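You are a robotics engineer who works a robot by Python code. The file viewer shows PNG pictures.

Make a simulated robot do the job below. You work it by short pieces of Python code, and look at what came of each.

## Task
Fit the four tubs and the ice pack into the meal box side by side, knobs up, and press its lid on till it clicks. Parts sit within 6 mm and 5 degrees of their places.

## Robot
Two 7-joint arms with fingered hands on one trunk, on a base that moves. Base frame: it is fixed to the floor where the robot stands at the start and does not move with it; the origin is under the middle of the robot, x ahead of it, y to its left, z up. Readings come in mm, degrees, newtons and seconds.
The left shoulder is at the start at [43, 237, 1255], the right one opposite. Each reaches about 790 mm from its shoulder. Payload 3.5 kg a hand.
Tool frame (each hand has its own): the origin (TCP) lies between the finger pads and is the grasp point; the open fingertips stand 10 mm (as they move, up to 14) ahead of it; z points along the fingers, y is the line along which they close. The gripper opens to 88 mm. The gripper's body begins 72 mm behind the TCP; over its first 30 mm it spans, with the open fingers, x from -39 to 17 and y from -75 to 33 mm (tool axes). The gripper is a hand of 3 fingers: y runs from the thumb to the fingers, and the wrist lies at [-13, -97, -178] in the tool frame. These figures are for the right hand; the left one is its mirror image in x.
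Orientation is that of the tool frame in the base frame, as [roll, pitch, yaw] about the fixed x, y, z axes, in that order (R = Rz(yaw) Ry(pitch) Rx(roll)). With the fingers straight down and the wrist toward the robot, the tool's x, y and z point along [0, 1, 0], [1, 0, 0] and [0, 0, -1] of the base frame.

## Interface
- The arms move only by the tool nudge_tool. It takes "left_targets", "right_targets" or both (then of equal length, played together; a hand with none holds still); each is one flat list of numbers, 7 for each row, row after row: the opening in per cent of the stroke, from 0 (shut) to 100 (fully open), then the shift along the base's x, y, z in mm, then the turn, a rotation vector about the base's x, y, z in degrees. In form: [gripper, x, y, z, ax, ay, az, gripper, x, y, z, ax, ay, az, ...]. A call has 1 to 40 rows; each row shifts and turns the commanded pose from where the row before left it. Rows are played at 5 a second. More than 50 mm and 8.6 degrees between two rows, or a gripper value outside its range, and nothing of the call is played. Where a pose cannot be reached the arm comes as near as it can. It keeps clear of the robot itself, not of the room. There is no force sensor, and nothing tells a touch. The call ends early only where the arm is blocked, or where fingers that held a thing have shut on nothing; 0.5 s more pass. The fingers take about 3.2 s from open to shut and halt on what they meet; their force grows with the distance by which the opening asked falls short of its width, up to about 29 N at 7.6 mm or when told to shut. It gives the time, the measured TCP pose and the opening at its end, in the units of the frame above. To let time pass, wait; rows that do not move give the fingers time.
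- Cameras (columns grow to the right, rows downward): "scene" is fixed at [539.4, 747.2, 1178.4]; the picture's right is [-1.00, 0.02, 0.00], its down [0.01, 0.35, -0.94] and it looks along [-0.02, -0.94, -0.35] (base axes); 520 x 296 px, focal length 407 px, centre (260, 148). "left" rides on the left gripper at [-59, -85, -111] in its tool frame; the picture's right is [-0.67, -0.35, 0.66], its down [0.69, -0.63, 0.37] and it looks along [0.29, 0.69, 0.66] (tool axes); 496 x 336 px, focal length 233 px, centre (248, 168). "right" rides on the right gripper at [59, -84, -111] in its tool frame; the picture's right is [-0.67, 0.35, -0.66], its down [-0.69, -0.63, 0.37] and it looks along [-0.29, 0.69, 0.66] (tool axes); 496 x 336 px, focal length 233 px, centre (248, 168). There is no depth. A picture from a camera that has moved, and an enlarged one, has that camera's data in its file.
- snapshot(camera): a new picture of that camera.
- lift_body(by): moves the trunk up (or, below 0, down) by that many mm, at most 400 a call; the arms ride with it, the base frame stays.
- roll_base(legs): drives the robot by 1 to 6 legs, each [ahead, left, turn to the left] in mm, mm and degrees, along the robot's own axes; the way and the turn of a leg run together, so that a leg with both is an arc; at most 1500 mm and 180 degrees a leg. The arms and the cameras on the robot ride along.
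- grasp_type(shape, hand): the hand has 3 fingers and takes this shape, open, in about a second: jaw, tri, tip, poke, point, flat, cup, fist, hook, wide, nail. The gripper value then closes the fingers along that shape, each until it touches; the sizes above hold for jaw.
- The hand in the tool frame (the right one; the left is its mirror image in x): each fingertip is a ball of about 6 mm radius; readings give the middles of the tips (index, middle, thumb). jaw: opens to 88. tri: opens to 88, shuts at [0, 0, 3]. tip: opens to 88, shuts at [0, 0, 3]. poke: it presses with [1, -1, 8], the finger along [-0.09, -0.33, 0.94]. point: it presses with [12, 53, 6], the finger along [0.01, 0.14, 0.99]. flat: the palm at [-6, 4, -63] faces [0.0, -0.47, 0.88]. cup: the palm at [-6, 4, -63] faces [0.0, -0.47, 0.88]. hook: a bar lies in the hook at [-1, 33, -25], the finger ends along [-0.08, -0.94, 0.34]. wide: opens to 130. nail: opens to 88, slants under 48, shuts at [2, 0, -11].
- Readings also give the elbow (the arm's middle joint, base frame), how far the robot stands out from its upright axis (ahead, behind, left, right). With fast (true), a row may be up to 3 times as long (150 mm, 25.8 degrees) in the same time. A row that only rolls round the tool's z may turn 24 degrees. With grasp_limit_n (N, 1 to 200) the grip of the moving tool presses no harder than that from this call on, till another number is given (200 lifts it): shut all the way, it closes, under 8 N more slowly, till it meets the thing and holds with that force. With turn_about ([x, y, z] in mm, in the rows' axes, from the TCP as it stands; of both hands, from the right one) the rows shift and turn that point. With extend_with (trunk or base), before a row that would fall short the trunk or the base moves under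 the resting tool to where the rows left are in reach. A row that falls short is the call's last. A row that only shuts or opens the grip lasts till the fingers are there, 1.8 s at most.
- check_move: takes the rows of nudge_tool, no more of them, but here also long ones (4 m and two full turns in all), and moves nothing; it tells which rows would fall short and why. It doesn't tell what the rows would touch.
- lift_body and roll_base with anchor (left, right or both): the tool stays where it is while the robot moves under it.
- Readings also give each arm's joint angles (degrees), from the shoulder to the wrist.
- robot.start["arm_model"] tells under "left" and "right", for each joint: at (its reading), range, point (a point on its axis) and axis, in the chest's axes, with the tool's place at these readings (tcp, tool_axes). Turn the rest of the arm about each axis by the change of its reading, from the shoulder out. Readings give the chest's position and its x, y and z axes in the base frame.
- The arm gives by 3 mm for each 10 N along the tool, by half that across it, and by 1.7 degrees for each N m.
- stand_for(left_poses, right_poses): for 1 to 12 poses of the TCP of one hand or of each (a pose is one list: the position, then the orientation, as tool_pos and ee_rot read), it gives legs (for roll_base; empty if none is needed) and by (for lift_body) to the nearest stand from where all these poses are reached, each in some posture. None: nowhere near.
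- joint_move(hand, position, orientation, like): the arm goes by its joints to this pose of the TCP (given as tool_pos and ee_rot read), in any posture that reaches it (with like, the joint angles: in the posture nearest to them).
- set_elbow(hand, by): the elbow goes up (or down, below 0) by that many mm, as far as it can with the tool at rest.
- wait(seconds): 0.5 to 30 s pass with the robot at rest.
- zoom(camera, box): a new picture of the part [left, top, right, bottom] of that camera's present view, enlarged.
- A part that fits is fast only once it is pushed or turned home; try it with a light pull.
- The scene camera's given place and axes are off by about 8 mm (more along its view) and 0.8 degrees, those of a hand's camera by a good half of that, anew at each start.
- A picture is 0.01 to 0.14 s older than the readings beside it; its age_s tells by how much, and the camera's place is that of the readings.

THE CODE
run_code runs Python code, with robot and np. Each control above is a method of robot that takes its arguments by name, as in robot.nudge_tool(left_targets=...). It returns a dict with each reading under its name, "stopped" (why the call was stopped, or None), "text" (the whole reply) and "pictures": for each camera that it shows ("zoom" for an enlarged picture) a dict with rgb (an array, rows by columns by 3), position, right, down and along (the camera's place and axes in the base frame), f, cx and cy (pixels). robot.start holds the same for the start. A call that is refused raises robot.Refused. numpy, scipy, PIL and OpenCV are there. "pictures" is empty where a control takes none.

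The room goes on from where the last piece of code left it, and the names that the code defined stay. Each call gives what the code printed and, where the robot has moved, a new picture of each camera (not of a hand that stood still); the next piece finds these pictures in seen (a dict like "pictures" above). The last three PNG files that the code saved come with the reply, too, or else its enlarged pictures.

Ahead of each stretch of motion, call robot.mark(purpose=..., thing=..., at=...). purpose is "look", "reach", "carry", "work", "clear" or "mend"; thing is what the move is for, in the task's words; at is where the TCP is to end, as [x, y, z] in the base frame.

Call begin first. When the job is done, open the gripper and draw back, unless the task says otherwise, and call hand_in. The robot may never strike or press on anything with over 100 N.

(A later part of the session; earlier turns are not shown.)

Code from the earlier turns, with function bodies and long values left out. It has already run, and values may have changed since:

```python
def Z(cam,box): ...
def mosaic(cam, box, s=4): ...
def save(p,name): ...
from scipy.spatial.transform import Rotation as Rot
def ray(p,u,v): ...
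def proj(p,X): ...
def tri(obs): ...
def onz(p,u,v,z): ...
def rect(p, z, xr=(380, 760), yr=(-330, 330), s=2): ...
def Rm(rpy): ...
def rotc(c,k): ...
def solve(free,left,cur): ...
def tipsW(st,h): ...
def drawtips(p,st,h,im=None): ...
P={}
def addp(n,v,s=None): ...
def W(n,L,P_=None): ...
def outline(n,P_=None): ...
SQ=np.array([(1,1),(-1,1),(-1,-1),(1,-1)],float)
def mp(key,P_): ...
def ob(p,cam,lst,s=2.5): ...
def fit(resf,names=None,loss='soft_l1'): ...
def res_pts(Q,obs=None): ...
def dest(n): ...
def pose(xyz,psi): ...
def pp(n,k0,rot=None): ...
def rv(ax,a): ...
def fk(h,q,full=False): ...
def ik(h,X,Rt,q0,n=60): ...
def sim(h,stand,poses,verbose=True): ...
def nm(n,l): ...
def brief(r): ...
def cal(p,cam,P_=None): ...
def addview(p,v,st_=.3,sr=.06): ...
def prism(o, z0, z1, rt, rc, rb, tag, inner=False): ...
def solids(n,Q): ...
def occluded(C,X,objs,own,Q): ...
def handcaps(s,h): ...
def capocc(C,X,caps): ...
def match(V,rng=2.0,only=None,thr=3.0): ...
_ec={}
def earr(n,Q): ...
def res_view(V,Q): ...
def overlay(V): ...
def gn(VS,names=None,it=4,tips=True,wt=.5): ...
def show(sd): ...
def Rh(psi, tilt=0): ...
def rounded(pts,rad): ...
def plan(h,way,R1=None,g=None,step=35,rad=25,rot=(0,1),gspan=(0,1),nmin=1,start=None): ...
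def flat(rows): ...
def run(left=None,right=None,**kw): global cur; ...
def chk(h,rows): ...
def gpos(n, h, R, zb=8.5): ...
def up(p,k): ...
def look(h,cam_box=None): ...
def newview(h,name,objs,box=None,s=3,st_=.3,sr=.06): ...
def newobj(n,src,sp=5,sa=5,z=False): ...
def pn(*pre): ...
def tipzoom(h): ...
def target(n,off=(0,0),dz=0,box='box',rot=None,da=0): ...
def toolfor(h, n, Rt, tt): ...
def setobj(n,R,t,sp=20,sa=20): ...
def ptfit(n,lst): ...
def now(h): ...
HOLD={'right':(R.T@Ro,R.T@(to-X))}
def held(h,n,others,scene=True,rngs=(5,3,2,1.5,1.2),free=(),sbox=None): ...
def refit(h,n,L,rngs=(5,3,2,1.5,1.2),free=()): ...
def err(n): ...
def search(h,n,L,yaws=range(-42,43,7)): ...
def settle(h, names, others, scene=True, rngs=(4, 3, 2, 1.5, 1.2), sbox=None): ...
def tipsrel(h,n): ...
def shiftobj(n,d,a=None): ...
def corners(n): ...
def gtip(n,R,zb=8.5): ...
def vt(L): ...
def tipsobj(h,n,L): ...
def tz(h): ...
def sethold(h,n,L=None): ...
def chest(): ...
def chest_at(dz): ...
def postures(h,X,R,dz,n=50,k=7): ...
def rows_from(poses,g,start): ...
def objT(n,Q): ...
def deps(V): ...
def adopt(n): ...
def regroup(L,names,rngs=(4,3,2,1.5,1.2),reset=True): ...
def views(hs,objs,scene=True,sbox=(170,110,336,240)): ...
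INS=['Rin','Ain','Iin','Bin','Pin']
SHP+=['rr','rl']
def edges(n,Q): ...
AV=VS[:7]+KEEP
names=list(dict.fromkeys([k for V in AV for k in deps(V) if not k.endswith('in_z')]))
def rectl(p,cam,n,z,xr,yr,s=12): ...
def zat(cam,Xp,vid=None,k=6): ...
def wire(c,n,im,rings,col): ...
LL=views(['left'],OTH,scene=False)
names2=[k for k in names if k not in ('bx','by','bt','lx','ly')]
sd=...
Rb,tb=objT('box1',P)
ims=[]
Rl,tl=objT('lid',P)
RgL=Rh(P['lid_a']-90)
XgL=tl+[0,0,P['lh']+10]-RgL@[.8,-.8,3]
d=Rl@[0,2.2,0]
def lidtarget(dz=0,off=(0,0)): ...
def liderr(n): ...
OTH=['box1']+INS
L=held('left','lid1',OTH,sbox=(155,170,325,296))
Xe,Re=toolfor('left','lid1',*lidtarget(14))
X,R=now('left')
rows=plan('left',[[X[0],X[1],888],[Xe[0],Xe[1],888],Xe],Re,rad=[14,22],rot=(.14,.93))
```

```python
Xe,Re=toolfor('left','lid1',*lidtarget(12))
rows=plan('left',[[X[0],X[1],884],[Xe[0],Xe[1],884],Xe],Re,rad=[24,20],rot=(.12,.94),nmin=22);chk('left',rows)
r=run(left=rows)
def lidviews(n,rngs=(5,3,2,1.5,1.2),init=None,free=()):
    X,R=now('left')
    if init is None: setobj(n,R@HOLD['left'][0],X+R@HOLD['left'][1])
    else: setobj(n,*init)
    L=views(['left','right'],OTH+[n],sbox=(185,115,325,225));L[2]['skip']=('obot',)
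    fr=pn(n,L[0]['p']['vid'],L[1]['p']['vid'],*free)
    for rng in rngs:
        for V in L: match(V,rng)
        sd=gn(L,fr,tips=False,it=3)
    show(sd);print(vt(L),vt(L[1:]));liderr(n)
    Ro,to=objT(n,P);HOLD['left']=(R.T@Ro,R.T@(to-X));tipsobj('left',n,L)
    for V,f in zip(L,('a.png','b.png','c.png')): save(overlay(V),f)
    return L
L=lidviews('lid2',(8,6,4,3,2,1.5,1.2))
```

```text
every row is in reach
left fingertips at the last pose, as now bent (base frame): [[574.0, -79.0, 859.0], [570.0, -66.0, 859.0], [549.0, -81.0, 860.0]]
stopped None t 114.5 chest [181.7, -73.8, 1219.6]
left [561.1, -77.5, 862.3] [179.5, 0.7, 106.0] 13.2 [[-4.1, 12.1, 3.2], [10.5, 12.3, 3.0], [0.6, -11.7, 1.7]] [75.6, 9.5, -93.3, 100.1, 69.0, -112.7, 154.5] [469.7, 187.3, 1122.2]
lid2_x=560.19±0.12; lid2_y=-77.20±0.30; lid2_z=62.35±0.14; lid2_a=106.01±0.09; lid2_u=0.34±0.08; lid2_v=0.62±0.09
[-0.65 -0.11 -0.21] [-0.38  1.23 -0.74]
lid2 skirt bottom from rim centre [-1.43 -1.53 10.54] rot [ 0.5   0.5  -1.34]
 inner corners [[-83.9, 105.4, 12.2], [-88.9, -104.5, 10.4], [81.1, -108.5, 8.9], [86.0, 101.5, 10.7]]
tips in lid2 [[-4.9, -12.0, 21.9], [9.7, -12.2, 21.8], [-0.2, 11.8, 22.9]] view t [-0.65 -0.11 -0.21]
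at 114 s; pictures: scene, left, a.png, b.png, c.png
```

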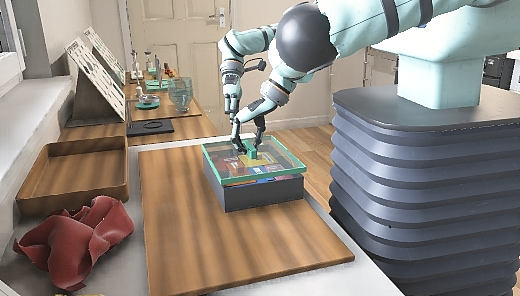

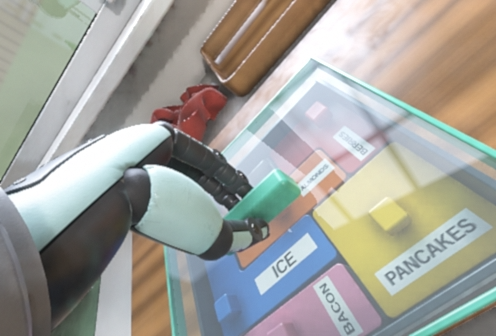

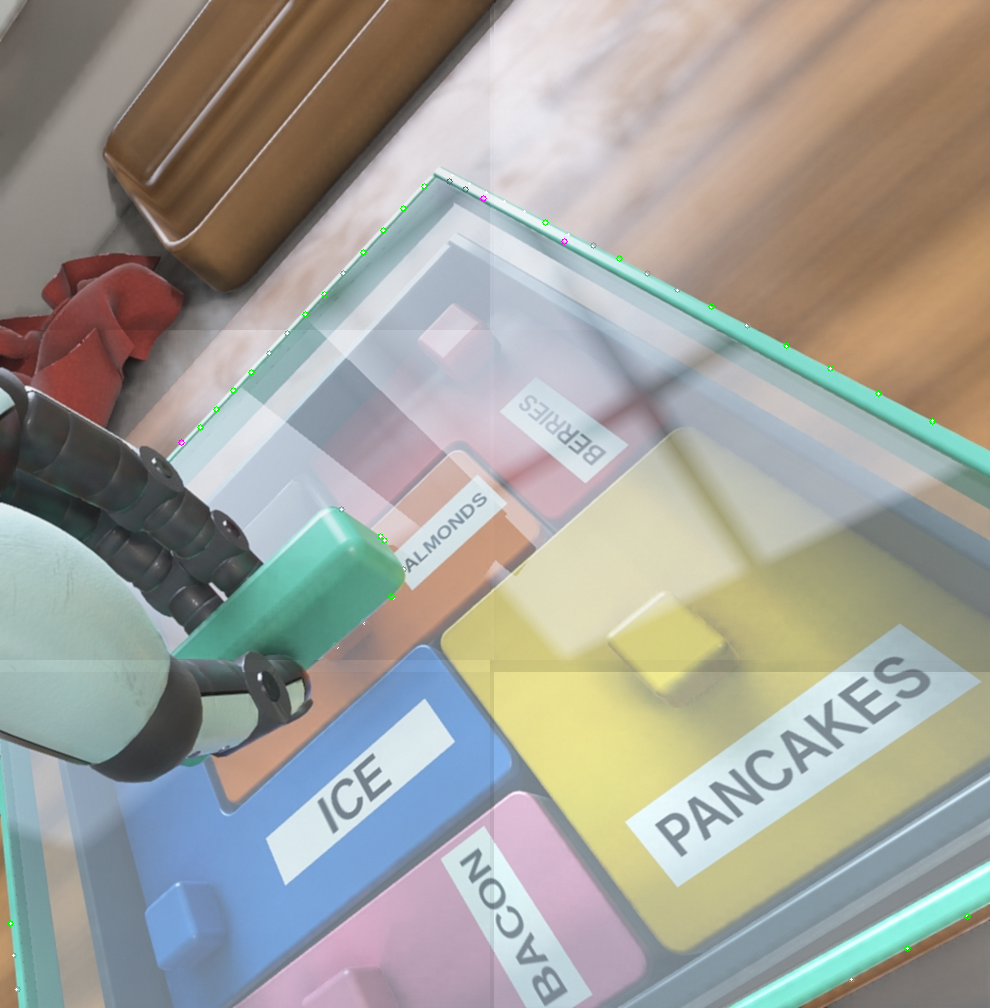

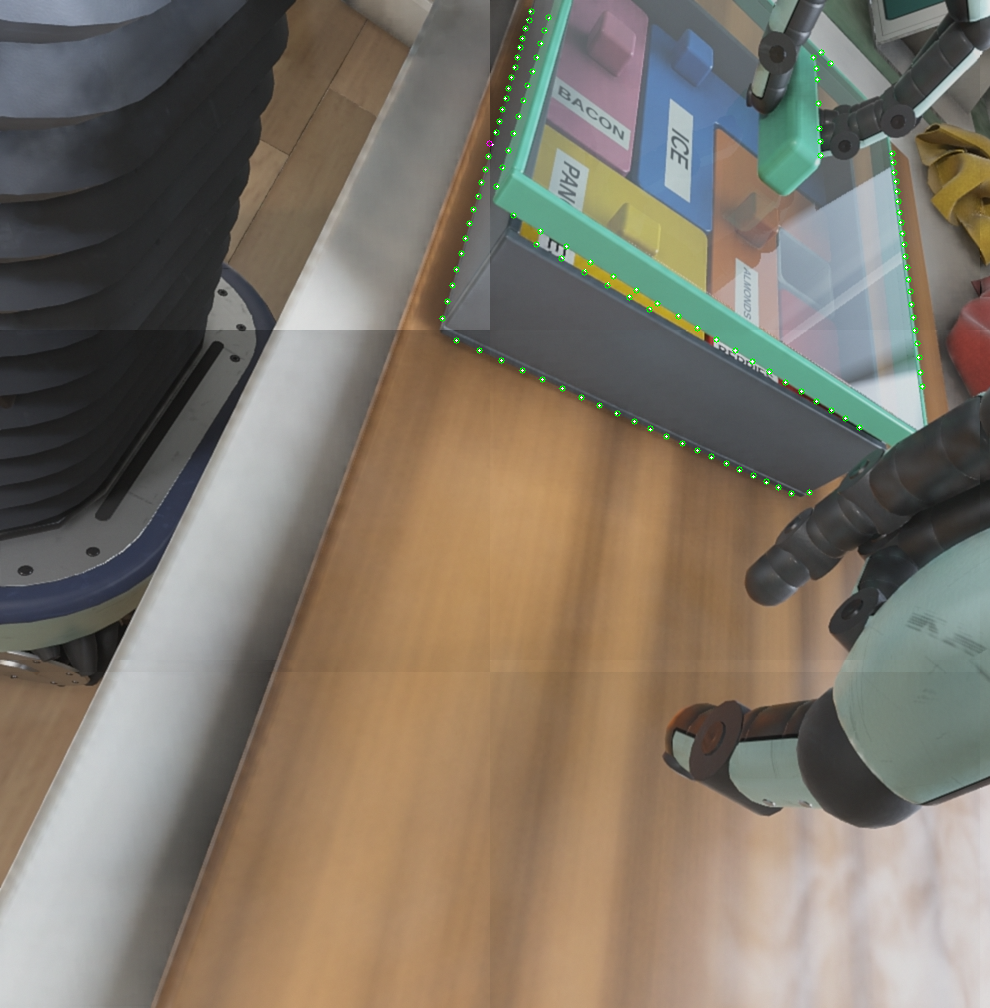

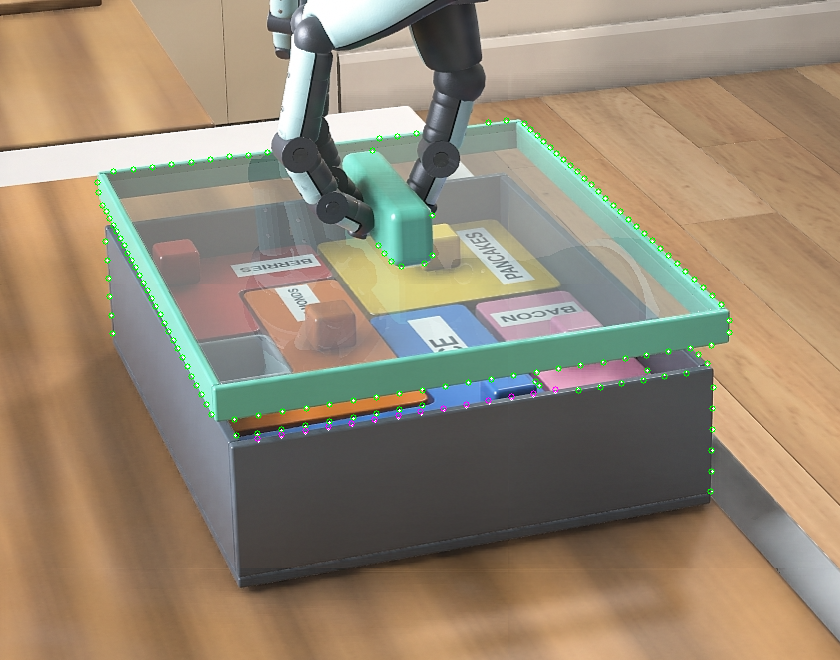

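```python
_solids0=solids;_edges1=edges
def solids(n,Q):
    if n.startswith('lid'):
        x,y,h=Q['lx']/2,Q['ly']/2,Q['lh'];t=3
        return [((-x,-y,0),(-x+t,y,h)),((x-t,-y,0),(x,y,h)),((-x,-y,0),(x,-y+t,h)),((-x,y-t,0),(x,y,h)),_solids0(n,Q)[1]]
    return _solids0(n,Q)
def edges(n,Q):
    E=_edges1(n,Q)
    if n.startswith('lid'): E=E+[e for e in prism(SQ*[Q['lx']/2-3,Q['ly']/2-3],0,Q['lh'],.5,0,.5,'m',True) if e[0]=='mbot']
    return E
_ec.clear()
def relid(L,n,rngs,free=()):
    fr=pn(n,L[0]['p']['vid'],L[1]['p']['vid'],*free)
    for rng in rngs:
        for V in L: match(V,rng,thr=2)
        sd=gn(L,fr,tips=False,it=3)
    show(sd);print(vt(L),vt(L[1:]));liderr(n)
    X,R=now('left');Ro,to=objT(n,P);HOLD['left']=(R.T@Ro,R.T@(to-X))
    for V,f in zip(L,('a.png','b.png','c.png')): save(overlay(V),f)
relid(L,'lid2',(2.5,2,1.5,1.2))
Xe,Re=toolfor('left','lid2',*lidtarget(2.5));print(Xe-now('left')[0])
r=run(left=plan('left',[Xe],Re,nmin=4,rot=(0,.7)))
L=lidviews('lid3',(3,2,1.5,1.2));relid(L,'lid3',(1.2,))
```

```text
lid2_x=560.10±0.10; lid2_y=-76.62±0.13; lid2_z=62.66±0.09; lid2_a=105.97±0.08; lid2_u=0.36±0.06; lid2_v=0.58±0.07
[-1.05  0.08 -0.04] [-0.39  1.19 -0.2 ]
lid2 skirt bottom from rim centre [-1.34 -0.95 10.86] rot [ 0.51  0.45 -1.38]
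 inner corners [[-83.8, 106.1, 12.5], [-88.8, -103.9, 10.6], [81.1, -108.0, 9.3], [86.2, 102.0, 11.1]]
[ 0.77  1.48 -8.34]
stopped None t 115.5 chest [181.7, -73.7, 1219.6]
left [563.4, -76.9, 853.1] [178.9, 1.3, 107.3] 13.2 [[-4.1, 12.1, 3.2], [10.5, 12.3, 3.0], [-0.1, -11.5, 2.1]] [74.5, 9.1, -94.0, 99.0, 67.5, -112.5, 155.8] [468.5, 185.5, 1113.0]
lid3_x=561.23±0.10; lid3_y=-75.36±0.13; lid3_z=54.60±0.09; lid3_a=107.47±0.08; lid3_u=0.02±0.06; lid3_v=-0.07±0.07
[-0.01 -0.34  0.24] [-0.32  1.02 -0.32]
lid3 skirt bottom from rim centre [ 0.11 -0.08  2.79] rot [-0.01 -0.07  0.12]
 inner corners [[-85.1, 104.7, 2.7], [-84.7, -105.3, 2.7], [85.3, -104.9, 2.9], [84.9, 105.1, 2.9]]
tips in lid3 [[-6.0, -12.6, 21.6], [8.6, -12.9, 21.5], [-1.9, 11.0, 22.2]] view t [-0.01 -0.34  0.24]
lid3_x=561.27±0.10; lid3_y=-75.51±0.14; lid3_z=54.61±0.08; lid3_a=107.47±0.08; lid3_u=0.01±0.06; lid3_v=-0.08±0.07
[ 0.01 -0.46  0.39] [-0.31  1.   -0.3 ]
lid3 skirt bottom from rim centre [ 0.11 -0.24  2.81] rot [-0.02 -0.08  0.12]
 inner corners [[-85.1, 104.6, 2.7], [-84.7, -105.4, 2.7], [85.3, -105.1, 2.9], [84.9, 104.9, 2.9]]
at 116 s; pictures: scene, left, a.png, b.png, c.png
```

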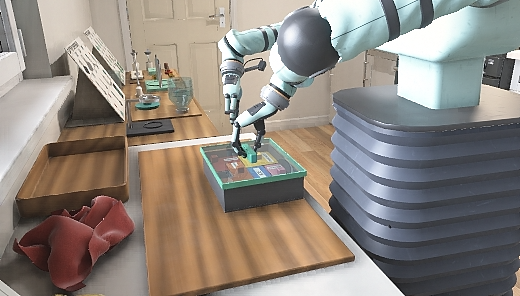

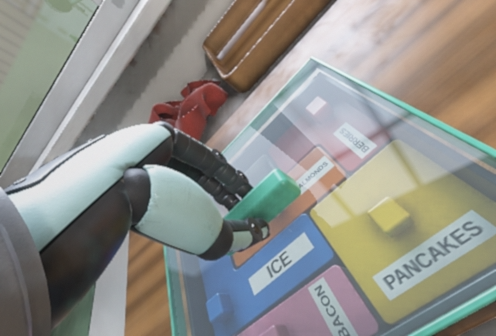

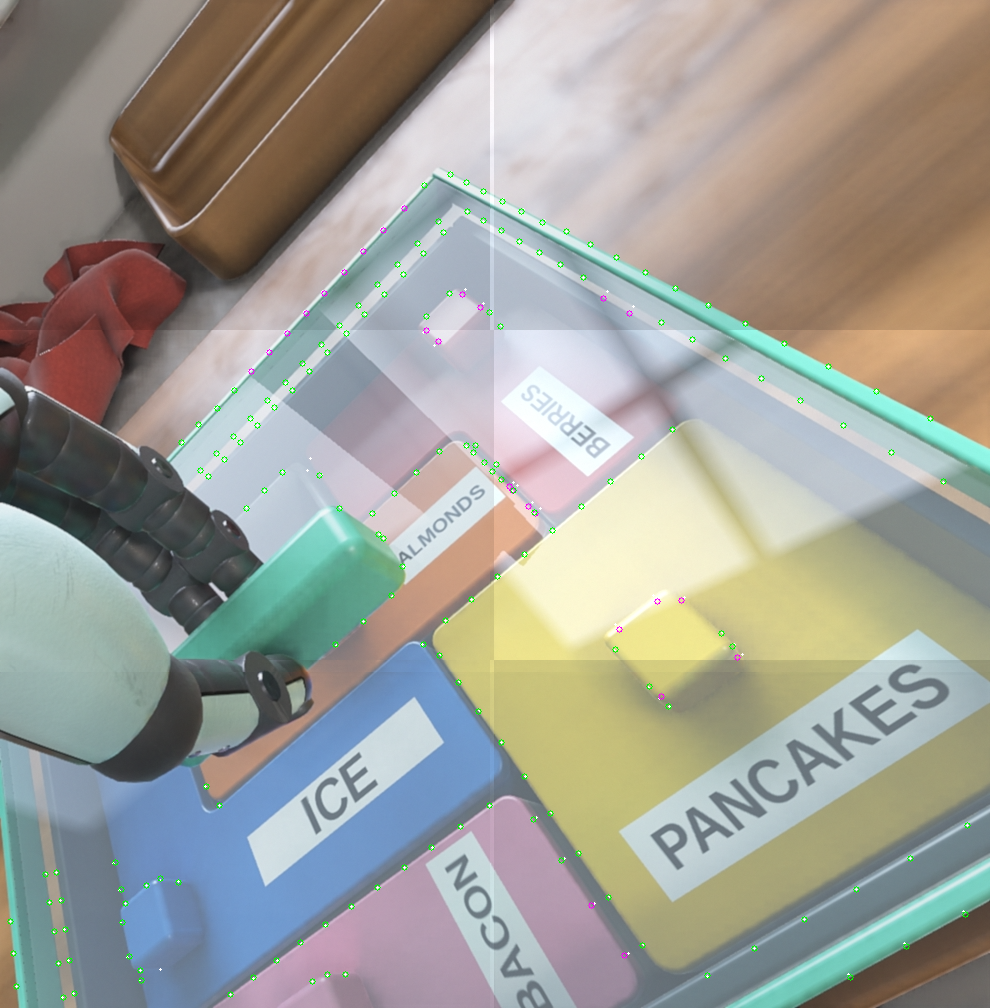

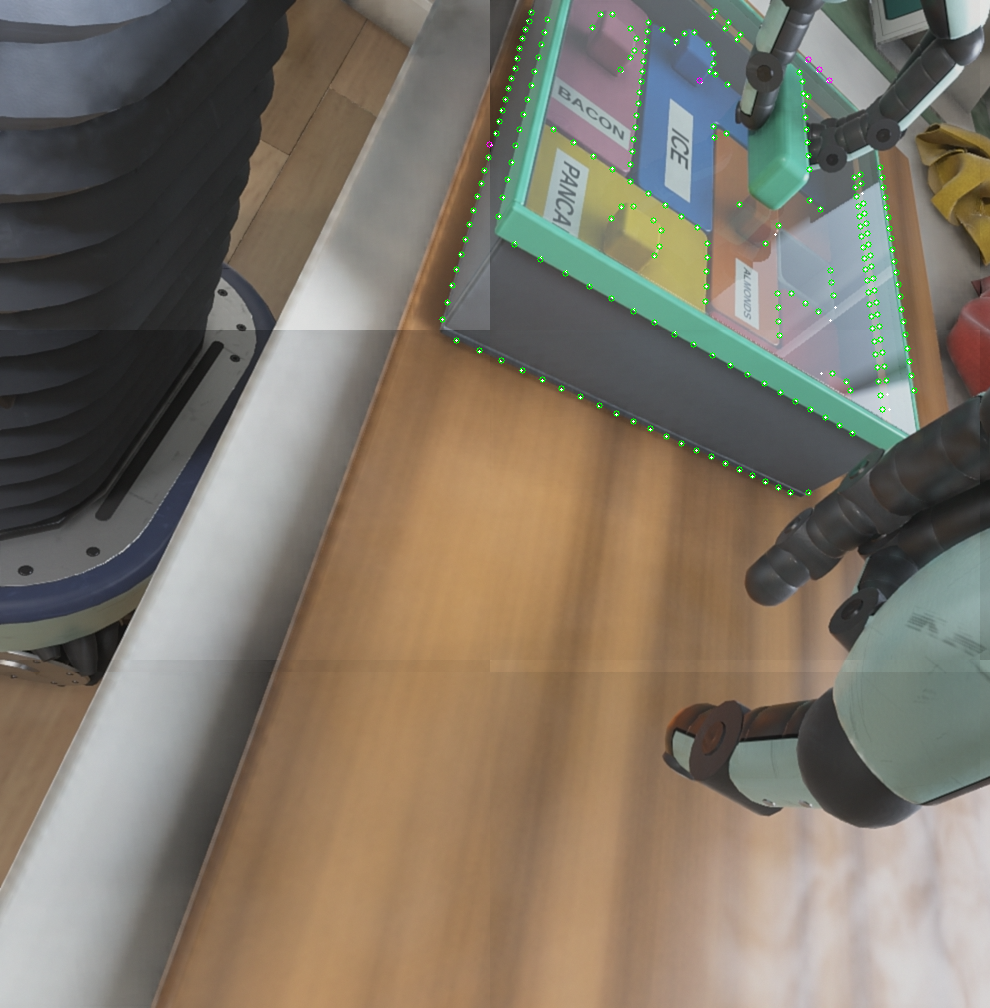

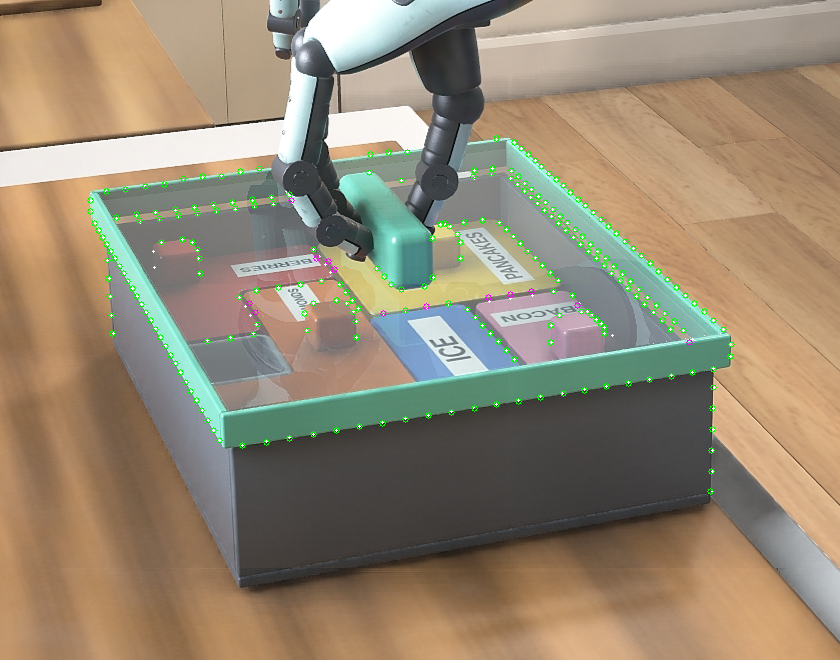

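```python
X,R=now('left')
r=run(left=plan('left',[X+[0,0,-9]],None,step=3))
L=lidviews('lid4',(5,3,2,1.5,1.2));relid(L,'lid4',(1.2,))
```

```text
stopped None t 116.5 chest [181.6, -73.9, 1219.6]
left [561.3, -77.7, 845.2] [179.0, 1.3, 107.3] 13.2 [[-4.1, 12.1, 3.2], [10.5, 12.3, 3.0], [-0.1, -11.5, 2.1]] [73.7, 8.7, -94.7, 97.8, 66.0, -111.3, 155.2] [466.3, 184.5, 1107.5]
lid4_x=561.17±0.11; lid4_y=-75.62±0.16; lid4_z=45.99±0.11; lid4_a=107.64±0.09; lid4_u=0.07±0.07; lid4_v=0.17±0.09
[-0.25 -0.19  0.86] [-0.6   0.74 -0.49]
lid4 skirt bottom from rim centre [-0.02 -0.32 -5.82] rot [0.12 0.14 0.29]
 inner corners [[-85.6, 104.3, -5.4], [-84.5, -105.7, -5.8], [85.5, -104.9, -6.2], [84.4, 105.1, -5.8]]
tips in lid4 [[-5.7, -11.6, 22.1], [8.9, -11.9, 22.0], [-1.5, 12.0, 22.7]] view t [-0.25 -0.19  0.86]
lid4_x=561.17±0.11; lid4_y=-75.62±0.16; lid4_z=45.98±0.10; lid4_a=107.64±0.09; lid4_u=0.08±0.07; lid4_v=0.17±0.09
[-0.24 -0.22  0.87] [-0.61  0.7  -0.48]
lid4 skirt bottom from rim centre [-0.02 -0.31 -5.83] rot [0.13 0.14 0.29]
 inner corners [[-85.6, 104.3, -5.4], [-84.5, -105.7, -5.9], [85.5, -104.9, -6.3], [84.4, 105.1, -5.8]]
at 116 s; pictures: scene, left, a.png, b.png, c.png
```

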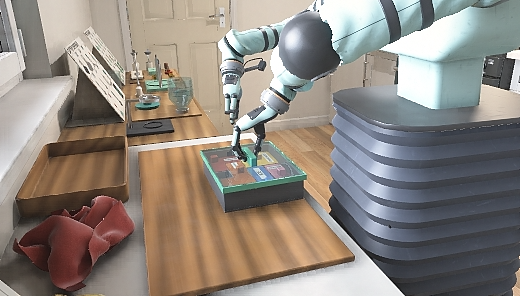

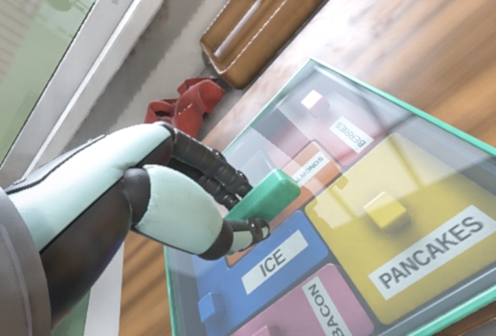

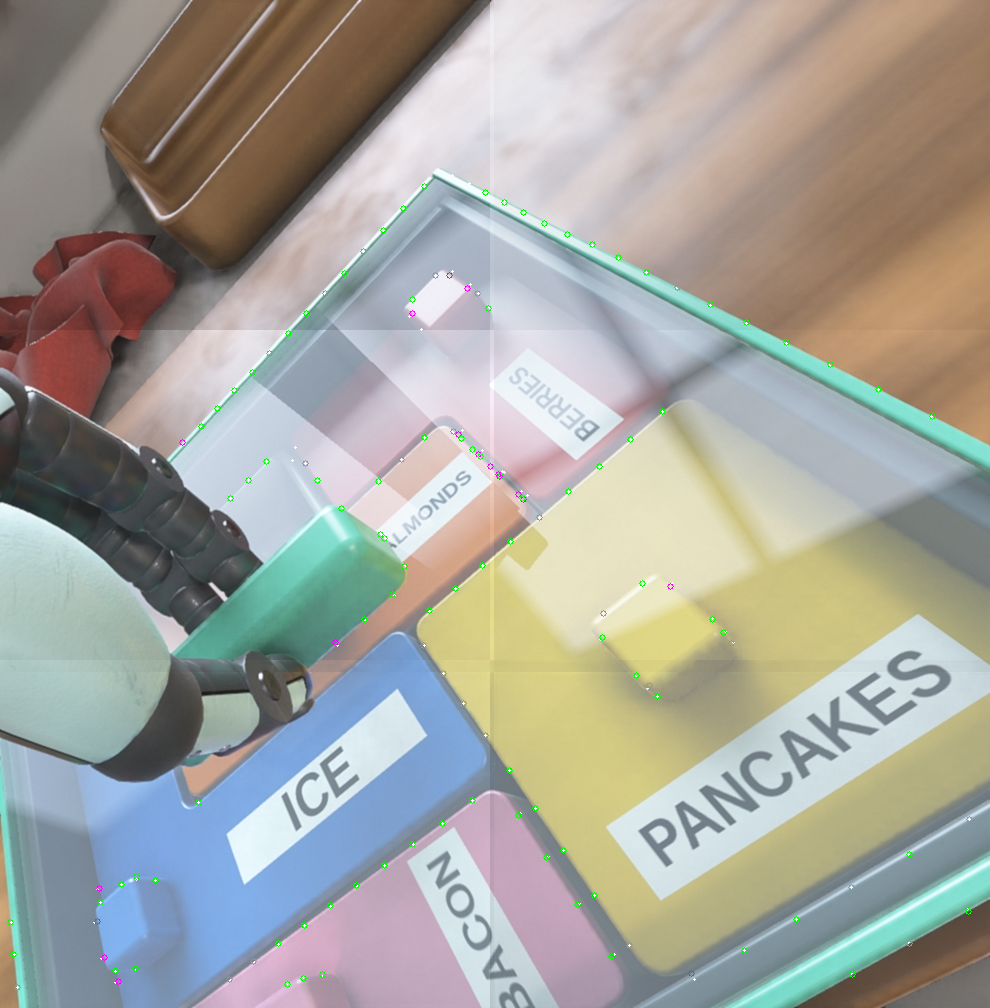

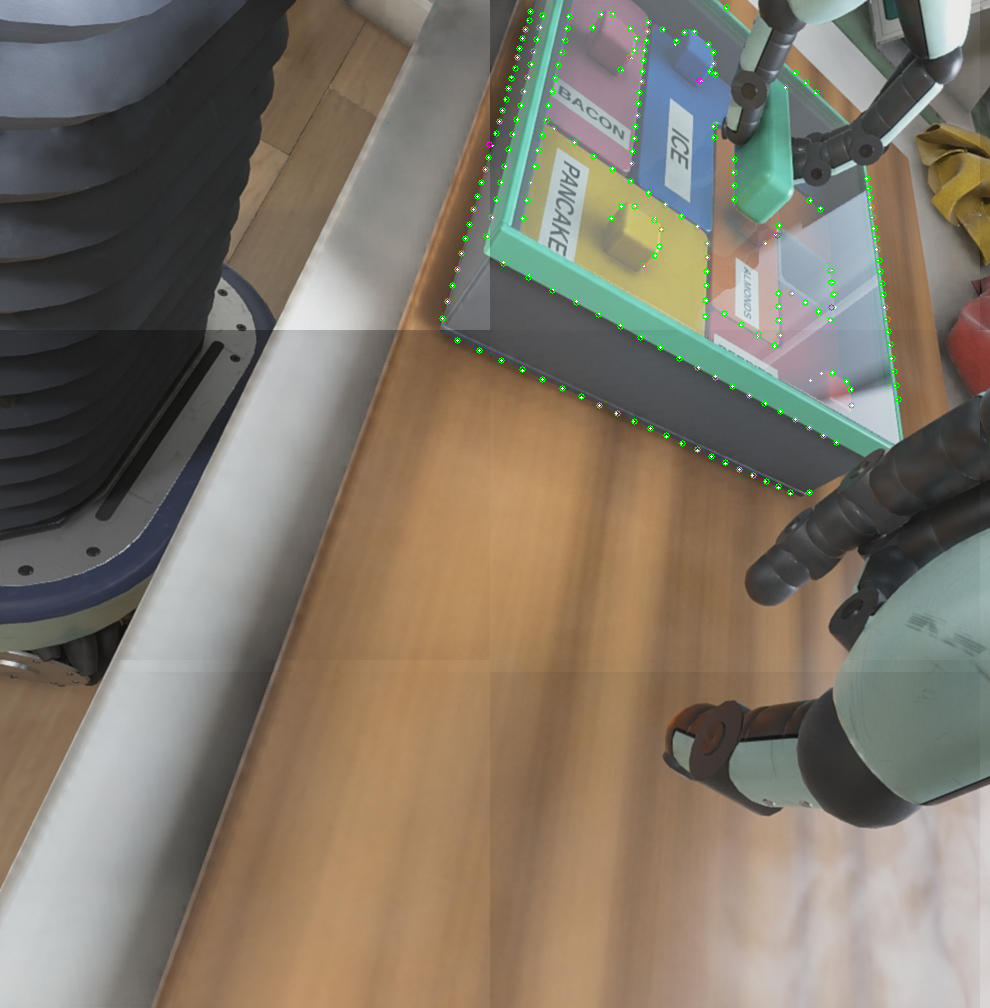

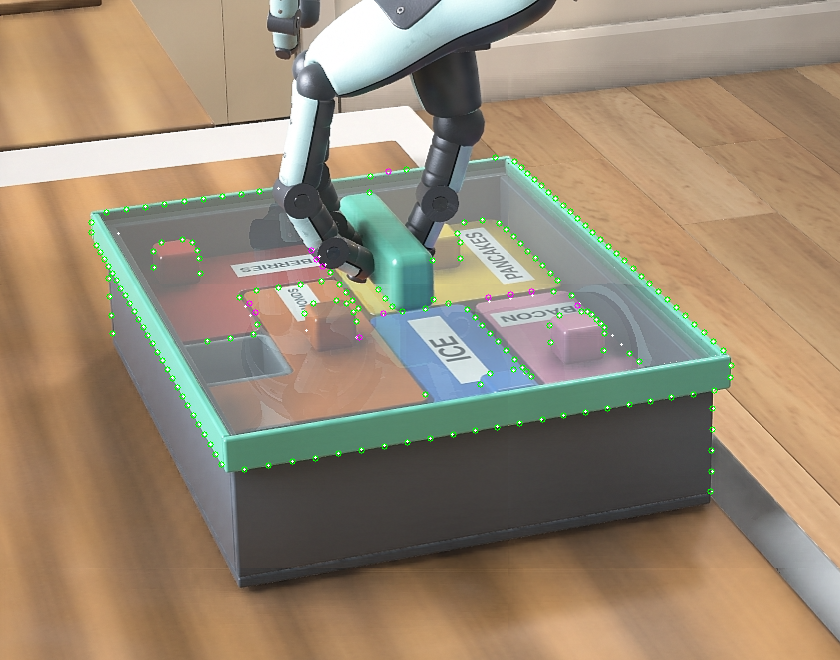

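```python
Xpre,R=now('left');Xpre=Xpre+vt(L);CMD=[0.]
robot.mark(purpose='work',thing='lid',at=(Xpre+[0,0,-10]).round(1).tolist())
def press(dz,step=3,**kw):
    X,R=now('left');r=run(left=plan('left',[X+[0,0,dz]],None,step=step),**kw);CMD[0]+=dz;return r
r=press(-9)
L=lidviews('lid5',(4,3,2,1.5,1.2),init=lidtarget(-8));relid(L,'lid5',(1.2,))
d=now('left')[0]+vt(L)-Xpre;print('cmd',CMD,'moved',d,'force ~',(d[2]-CMD[0])/.3)
```

```text
stopped None t 117.4 chest [179.8, -73.1, 1220.1]
left [562.0, -76.7, 842.0] [178.8, 1.5, 107.1] 14.3 [[-4.1, 12.1, 3.2], [10.5, 12.3, 3.0], [-0.1, -11.5, 2.1]] [73.2, 8.5, -95.0, 97.1, 65.0, -110.5, 154.6] [466.1, 187.1, 1106.4]
lid5_x=561.20±0.11; lid5_y=-75.60±0.18; lid5_z=45.83±0.11; lid5_a=107.64±0.09; lid5_u=0.04±0.08; lid5_v=0.18±0.09
[ 0.15 -0.51  0.92] [-0.07  0.32 -1.34]
lid5 skirt bottom from rim centre [ 0.01 -0.3  -5.97] rot [0.1  0.16 0.29]
 inner corners [[-85.5, 104.3, -5.6], [-84.5, -105.7, -5.9], [85.5, -104.9, -6.4], [84.5, 105.1, -6.0]]
tips in lid5 [[-5.9, -12.1, 19.0], [8.7, -12.5, 18.8], [-1.6, 11.5, 19.5]] view t [ 0.15 -0.51  0.92]
lid5_x=561.19±0.11; lid5_y=-75.57±0.17; lid5_z=45.83±0.11; lid5_a=107.65±0.09; lid5_u=0.05±0.08; lid5_v=0.19±0.09
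[ 0.13 -0.52  0.95] [-0.07  0.31 -1.33]
lid5 skirt bottom from rim centre [ 0.01 -0.27 -5.97] rot [0.1  0.16 0.31]
 inner corners [[-85.6, 104.3, -5.5], [-84.4, -105.7, -5.9], [85.6, -104.8, -6.4], [84.4, 105.2, -6.0]]
cmd [-9.0] moved [ 0.52  0.06 -3.31] force ~ 18.973904505958217
at 117 s; pictures: scene, left, a.png, b.png, c.png
```

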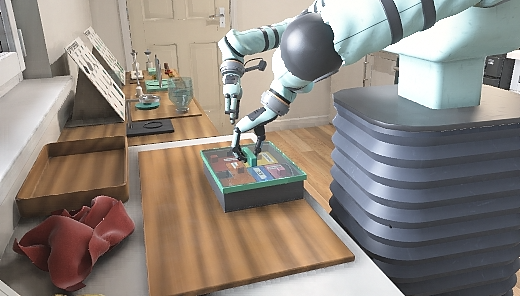

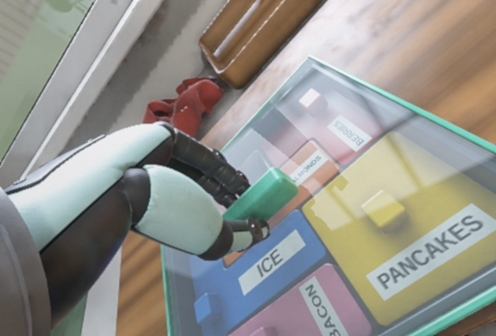

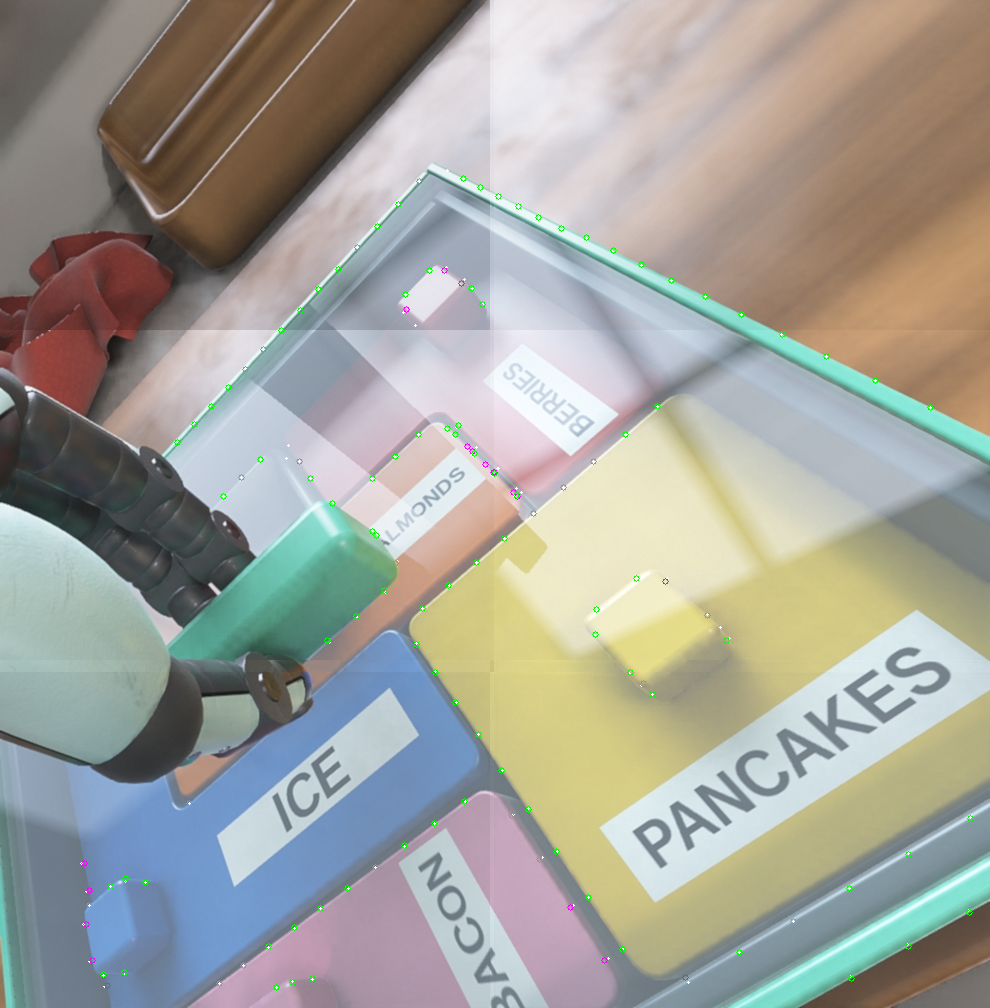

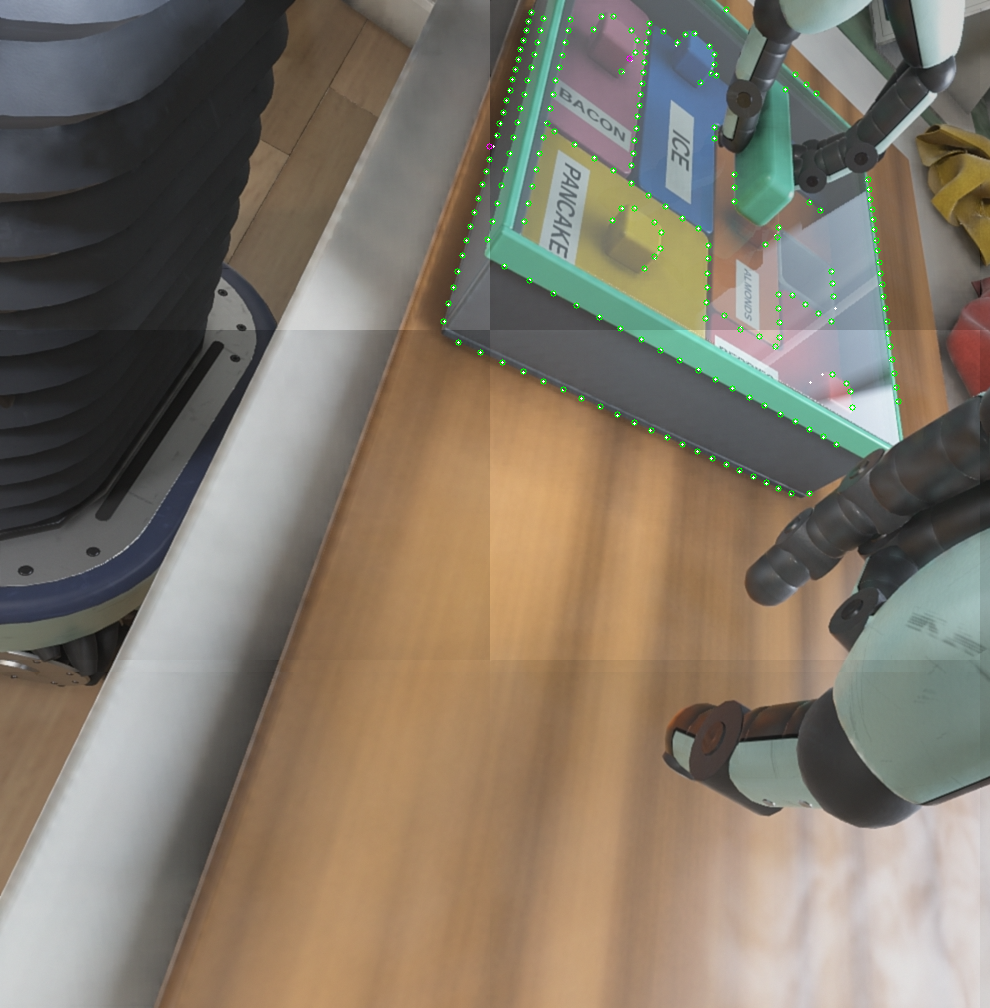

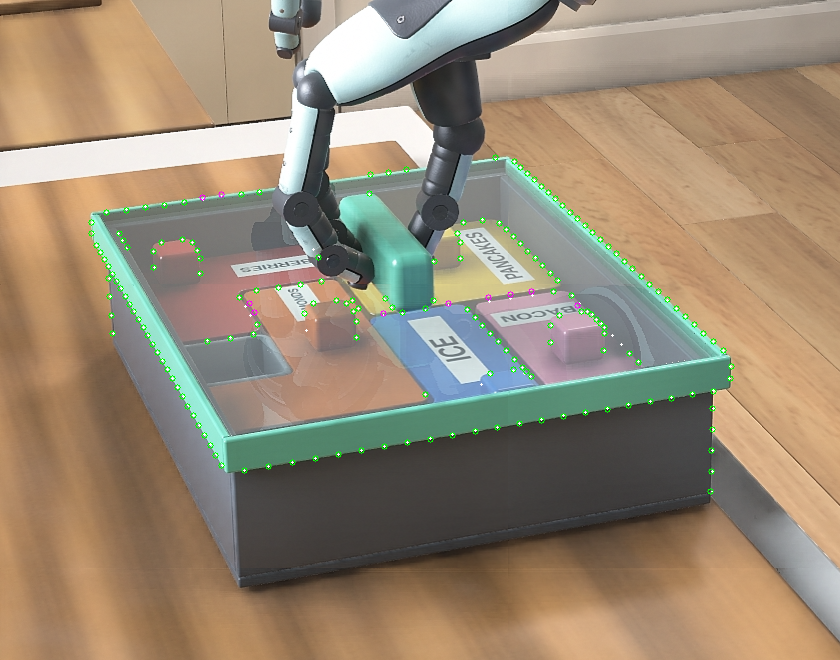

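```python
r=press(-6)
L=lidviews('lid6',(4,3,2,1.5,1.2),init=lidtarget(-7));relid(L,'lid6',(1.2,))
d=now('left')[0]+vt(L)-Xpre;print('cmd',CMD,'moved',d,'force ~',(d[2]-CMD[0])/.3)
```

```text
stopped None t 118.0 chest [178.7, -72.2, 1220.7]
left [561.6, -78.3, 839.5] [178.8, 1.5, 107.1] 15.2 [[-4.1, 12.1, 3.2], [10.5, 12.3, 3.0], [-0.1, -11.5, 2.1]] [72.9, 8.3, -95.1, 96.6, 64.4, -110.0, 154.3] [465.2, 183.3, 1103.1]
lid6_x=561.26±0.11; lid6_y=-75.94±0.17; lid6_z=44.80±0.11; lid6_a=107.65±0.09; lid6_u=0.08±0.08; lid6_v=0.19±0.09
[-0.98  0.25 -0.  ] [-0.22  0.25 -1.37]
lid6 skirt bottom from rim centre [-0.03 -0.65 -7.01] rot [0.13 0.15 0.3 ]
 inner corners [[-85.6, 103.9, -6.5], [-84.5, -106.1, -7.0], [85.5, -105.2, -7.5], [84.4, 104.8, -7.0]]
tips in lid6 [[-5.9, -11.2, 17.3], [8.7, -11.5, 17.1], [-1.6, 12.4, 17.7]] view t [-0.98  0.25 -0.  ]
lid6_x=561.25±0.11; lid6_y=-75.89±0.16; lid6_z=44.79±0.11; lid6_a=107.64±0.09; lid6_u=0.09±0.07; lid6_v=0.19±0.09
[-0.99  0.31 -0.1 ] [-0.24  0.23 -1.36]
lid6 skirt bottom from rim centre [-0.03 -0.6  -7.02] rot [0.15 0.16 0.29]
 inner corners [[-85.6, 104.0, -6.5], [-84.5, -106.0, -7.1], [85.5, -105.2, -7.5], [84.4, 104.8, -7.0]]
cmd [-15.0] moved [-0.28 -0.51 -6.22] force ~ 29.277664553805685
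at 118 s; pictures: scene, a.png, b.png, c.png
```

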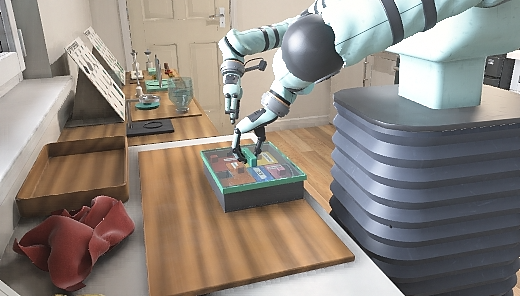

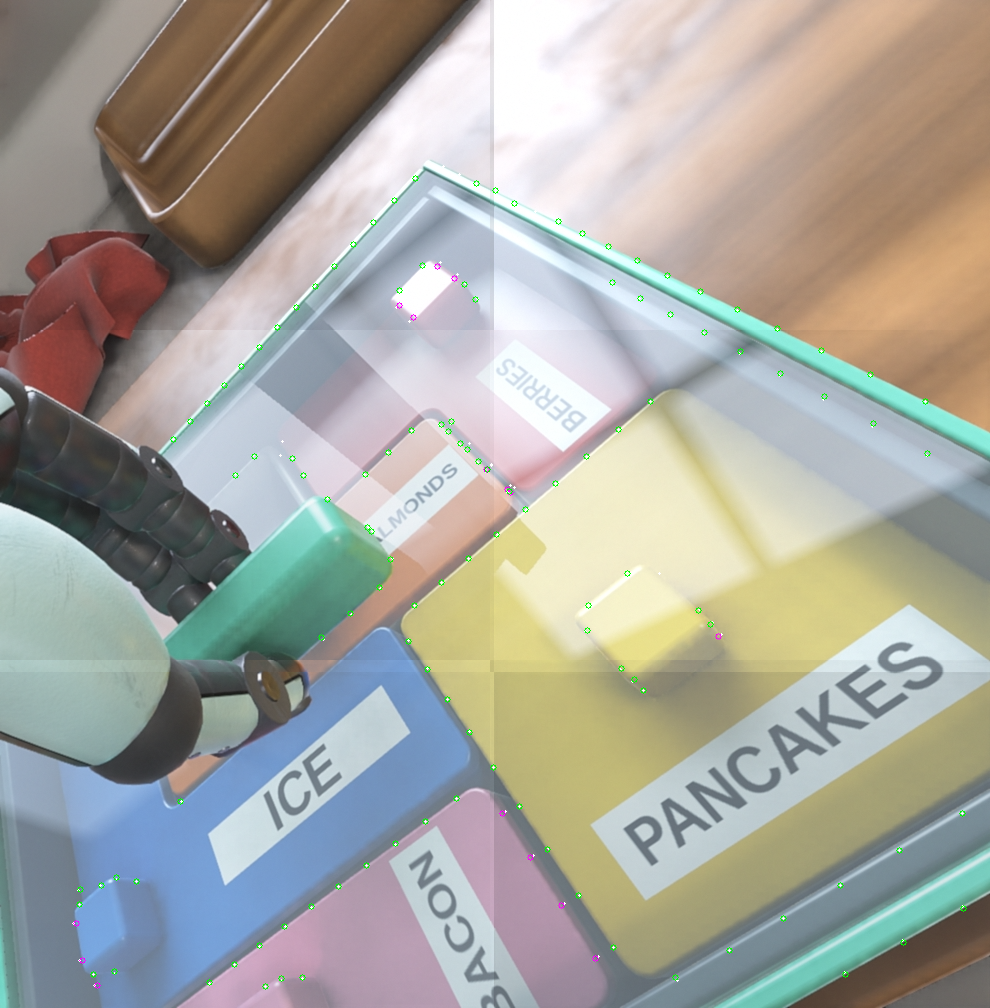

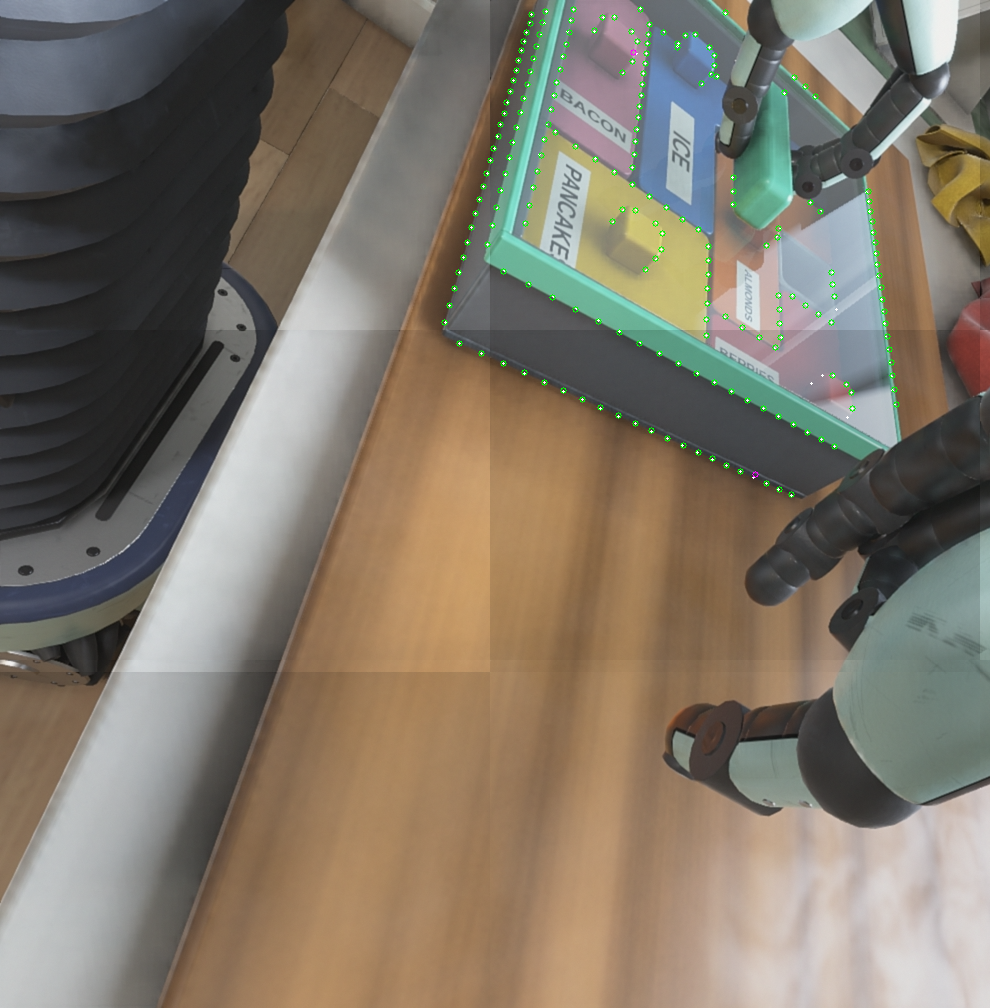

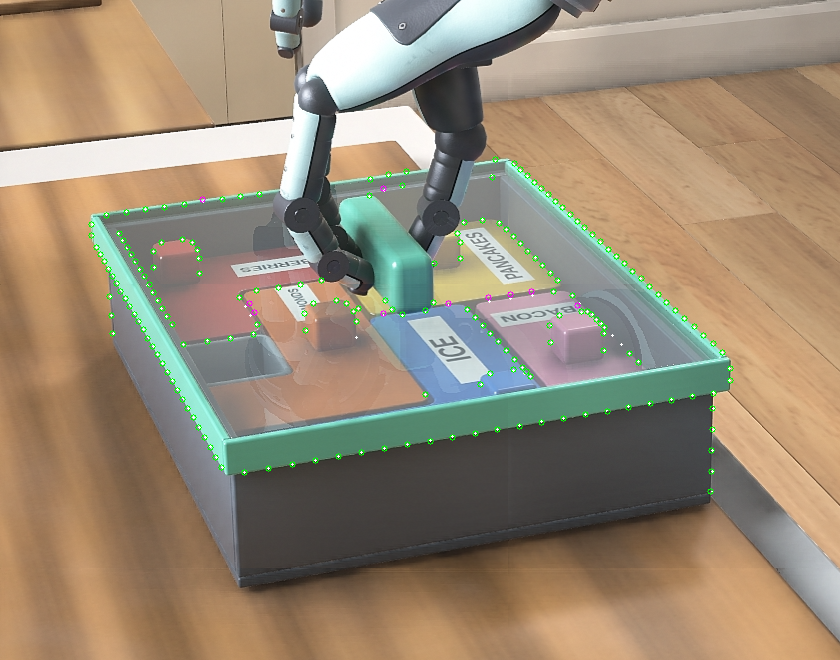

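```python
r=press(-5)
L=lidviews('lid7',(4,3,2,1.5,1.2),init=lidtarget(-8));relid(L,'lid7',(1.2,))
d=now('left')[0]+vt(L)-Xpre;print('cmd',CMD,'moved',d,'force ~',(d[2]-CMD[0])/.3)
```

```text
stopped None t 118.7 chest [178.2, -72.2, 1220.9]
left [561.4, -78.5, 839.2] [178.7, 1.6, 107.5] 15.9 [[-4.1, 12.1, 3.2], [10.5, 12.3, 3.0], [1.3, -10.2, 1.2]] [72.7, 8.2, -95.0, 96.3, 64.2, -109.8, 154.3] [461.7, 183.9, 1106.7]
lid7_x=561.26±0.11; lid7_y=-75.91±0.17; lid7_z=44.75±0.10; lid7_a=107.66±0.09; lid7_u=0.11±0.07; lid7_v=0.20±0.09
[-0.95  0.25 -0.14] [-1.14  0.89 -0.84]
lid7 skirt bottom from rim centre [-0.02 -0.62 -7.06] rot [0.16 0.15 0.31]
 inner corners [[-85.6, 103.9, -6.5], [-84.5, -106.1, -7.1], [85.5, -105.2, -7.6], [84.4, 104.8, -7.0]]
tips in lid7 [[-5.6, -11.0, 17.1], [9.0, -11.2, 16.9], [-0.1, 11.4, 18.4]] view t [-0.95  0.25 -0.14]
lid7_x=561.24±0.10; lid7_y=-75.84±0.16; lid7_z=44.75±0.10; lid7_a=107.66±0.09; lid7_u=0.13±0.07; lid7_v=0.20±0.09
[-0.97  0.3  -0.24] [-1.16  0.88 -0.82]
lid7 skirt bottom from rim centre [-0.02 -0.54 -7.06] rot [0.18 0.15 0.31]
 inner corners [[-85.6, 104.0, -6.5], [-84.5, -106.0, -7.2], [85.5, -105.1, -7.6], [84.4, 104.9, -7.0]]
cmd [-20.0] moved [-0.6  -0.44 -6.49] force ~ 45.04897426079917
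at 119 s; pictures: scene, a.png, b.png, c.png
```

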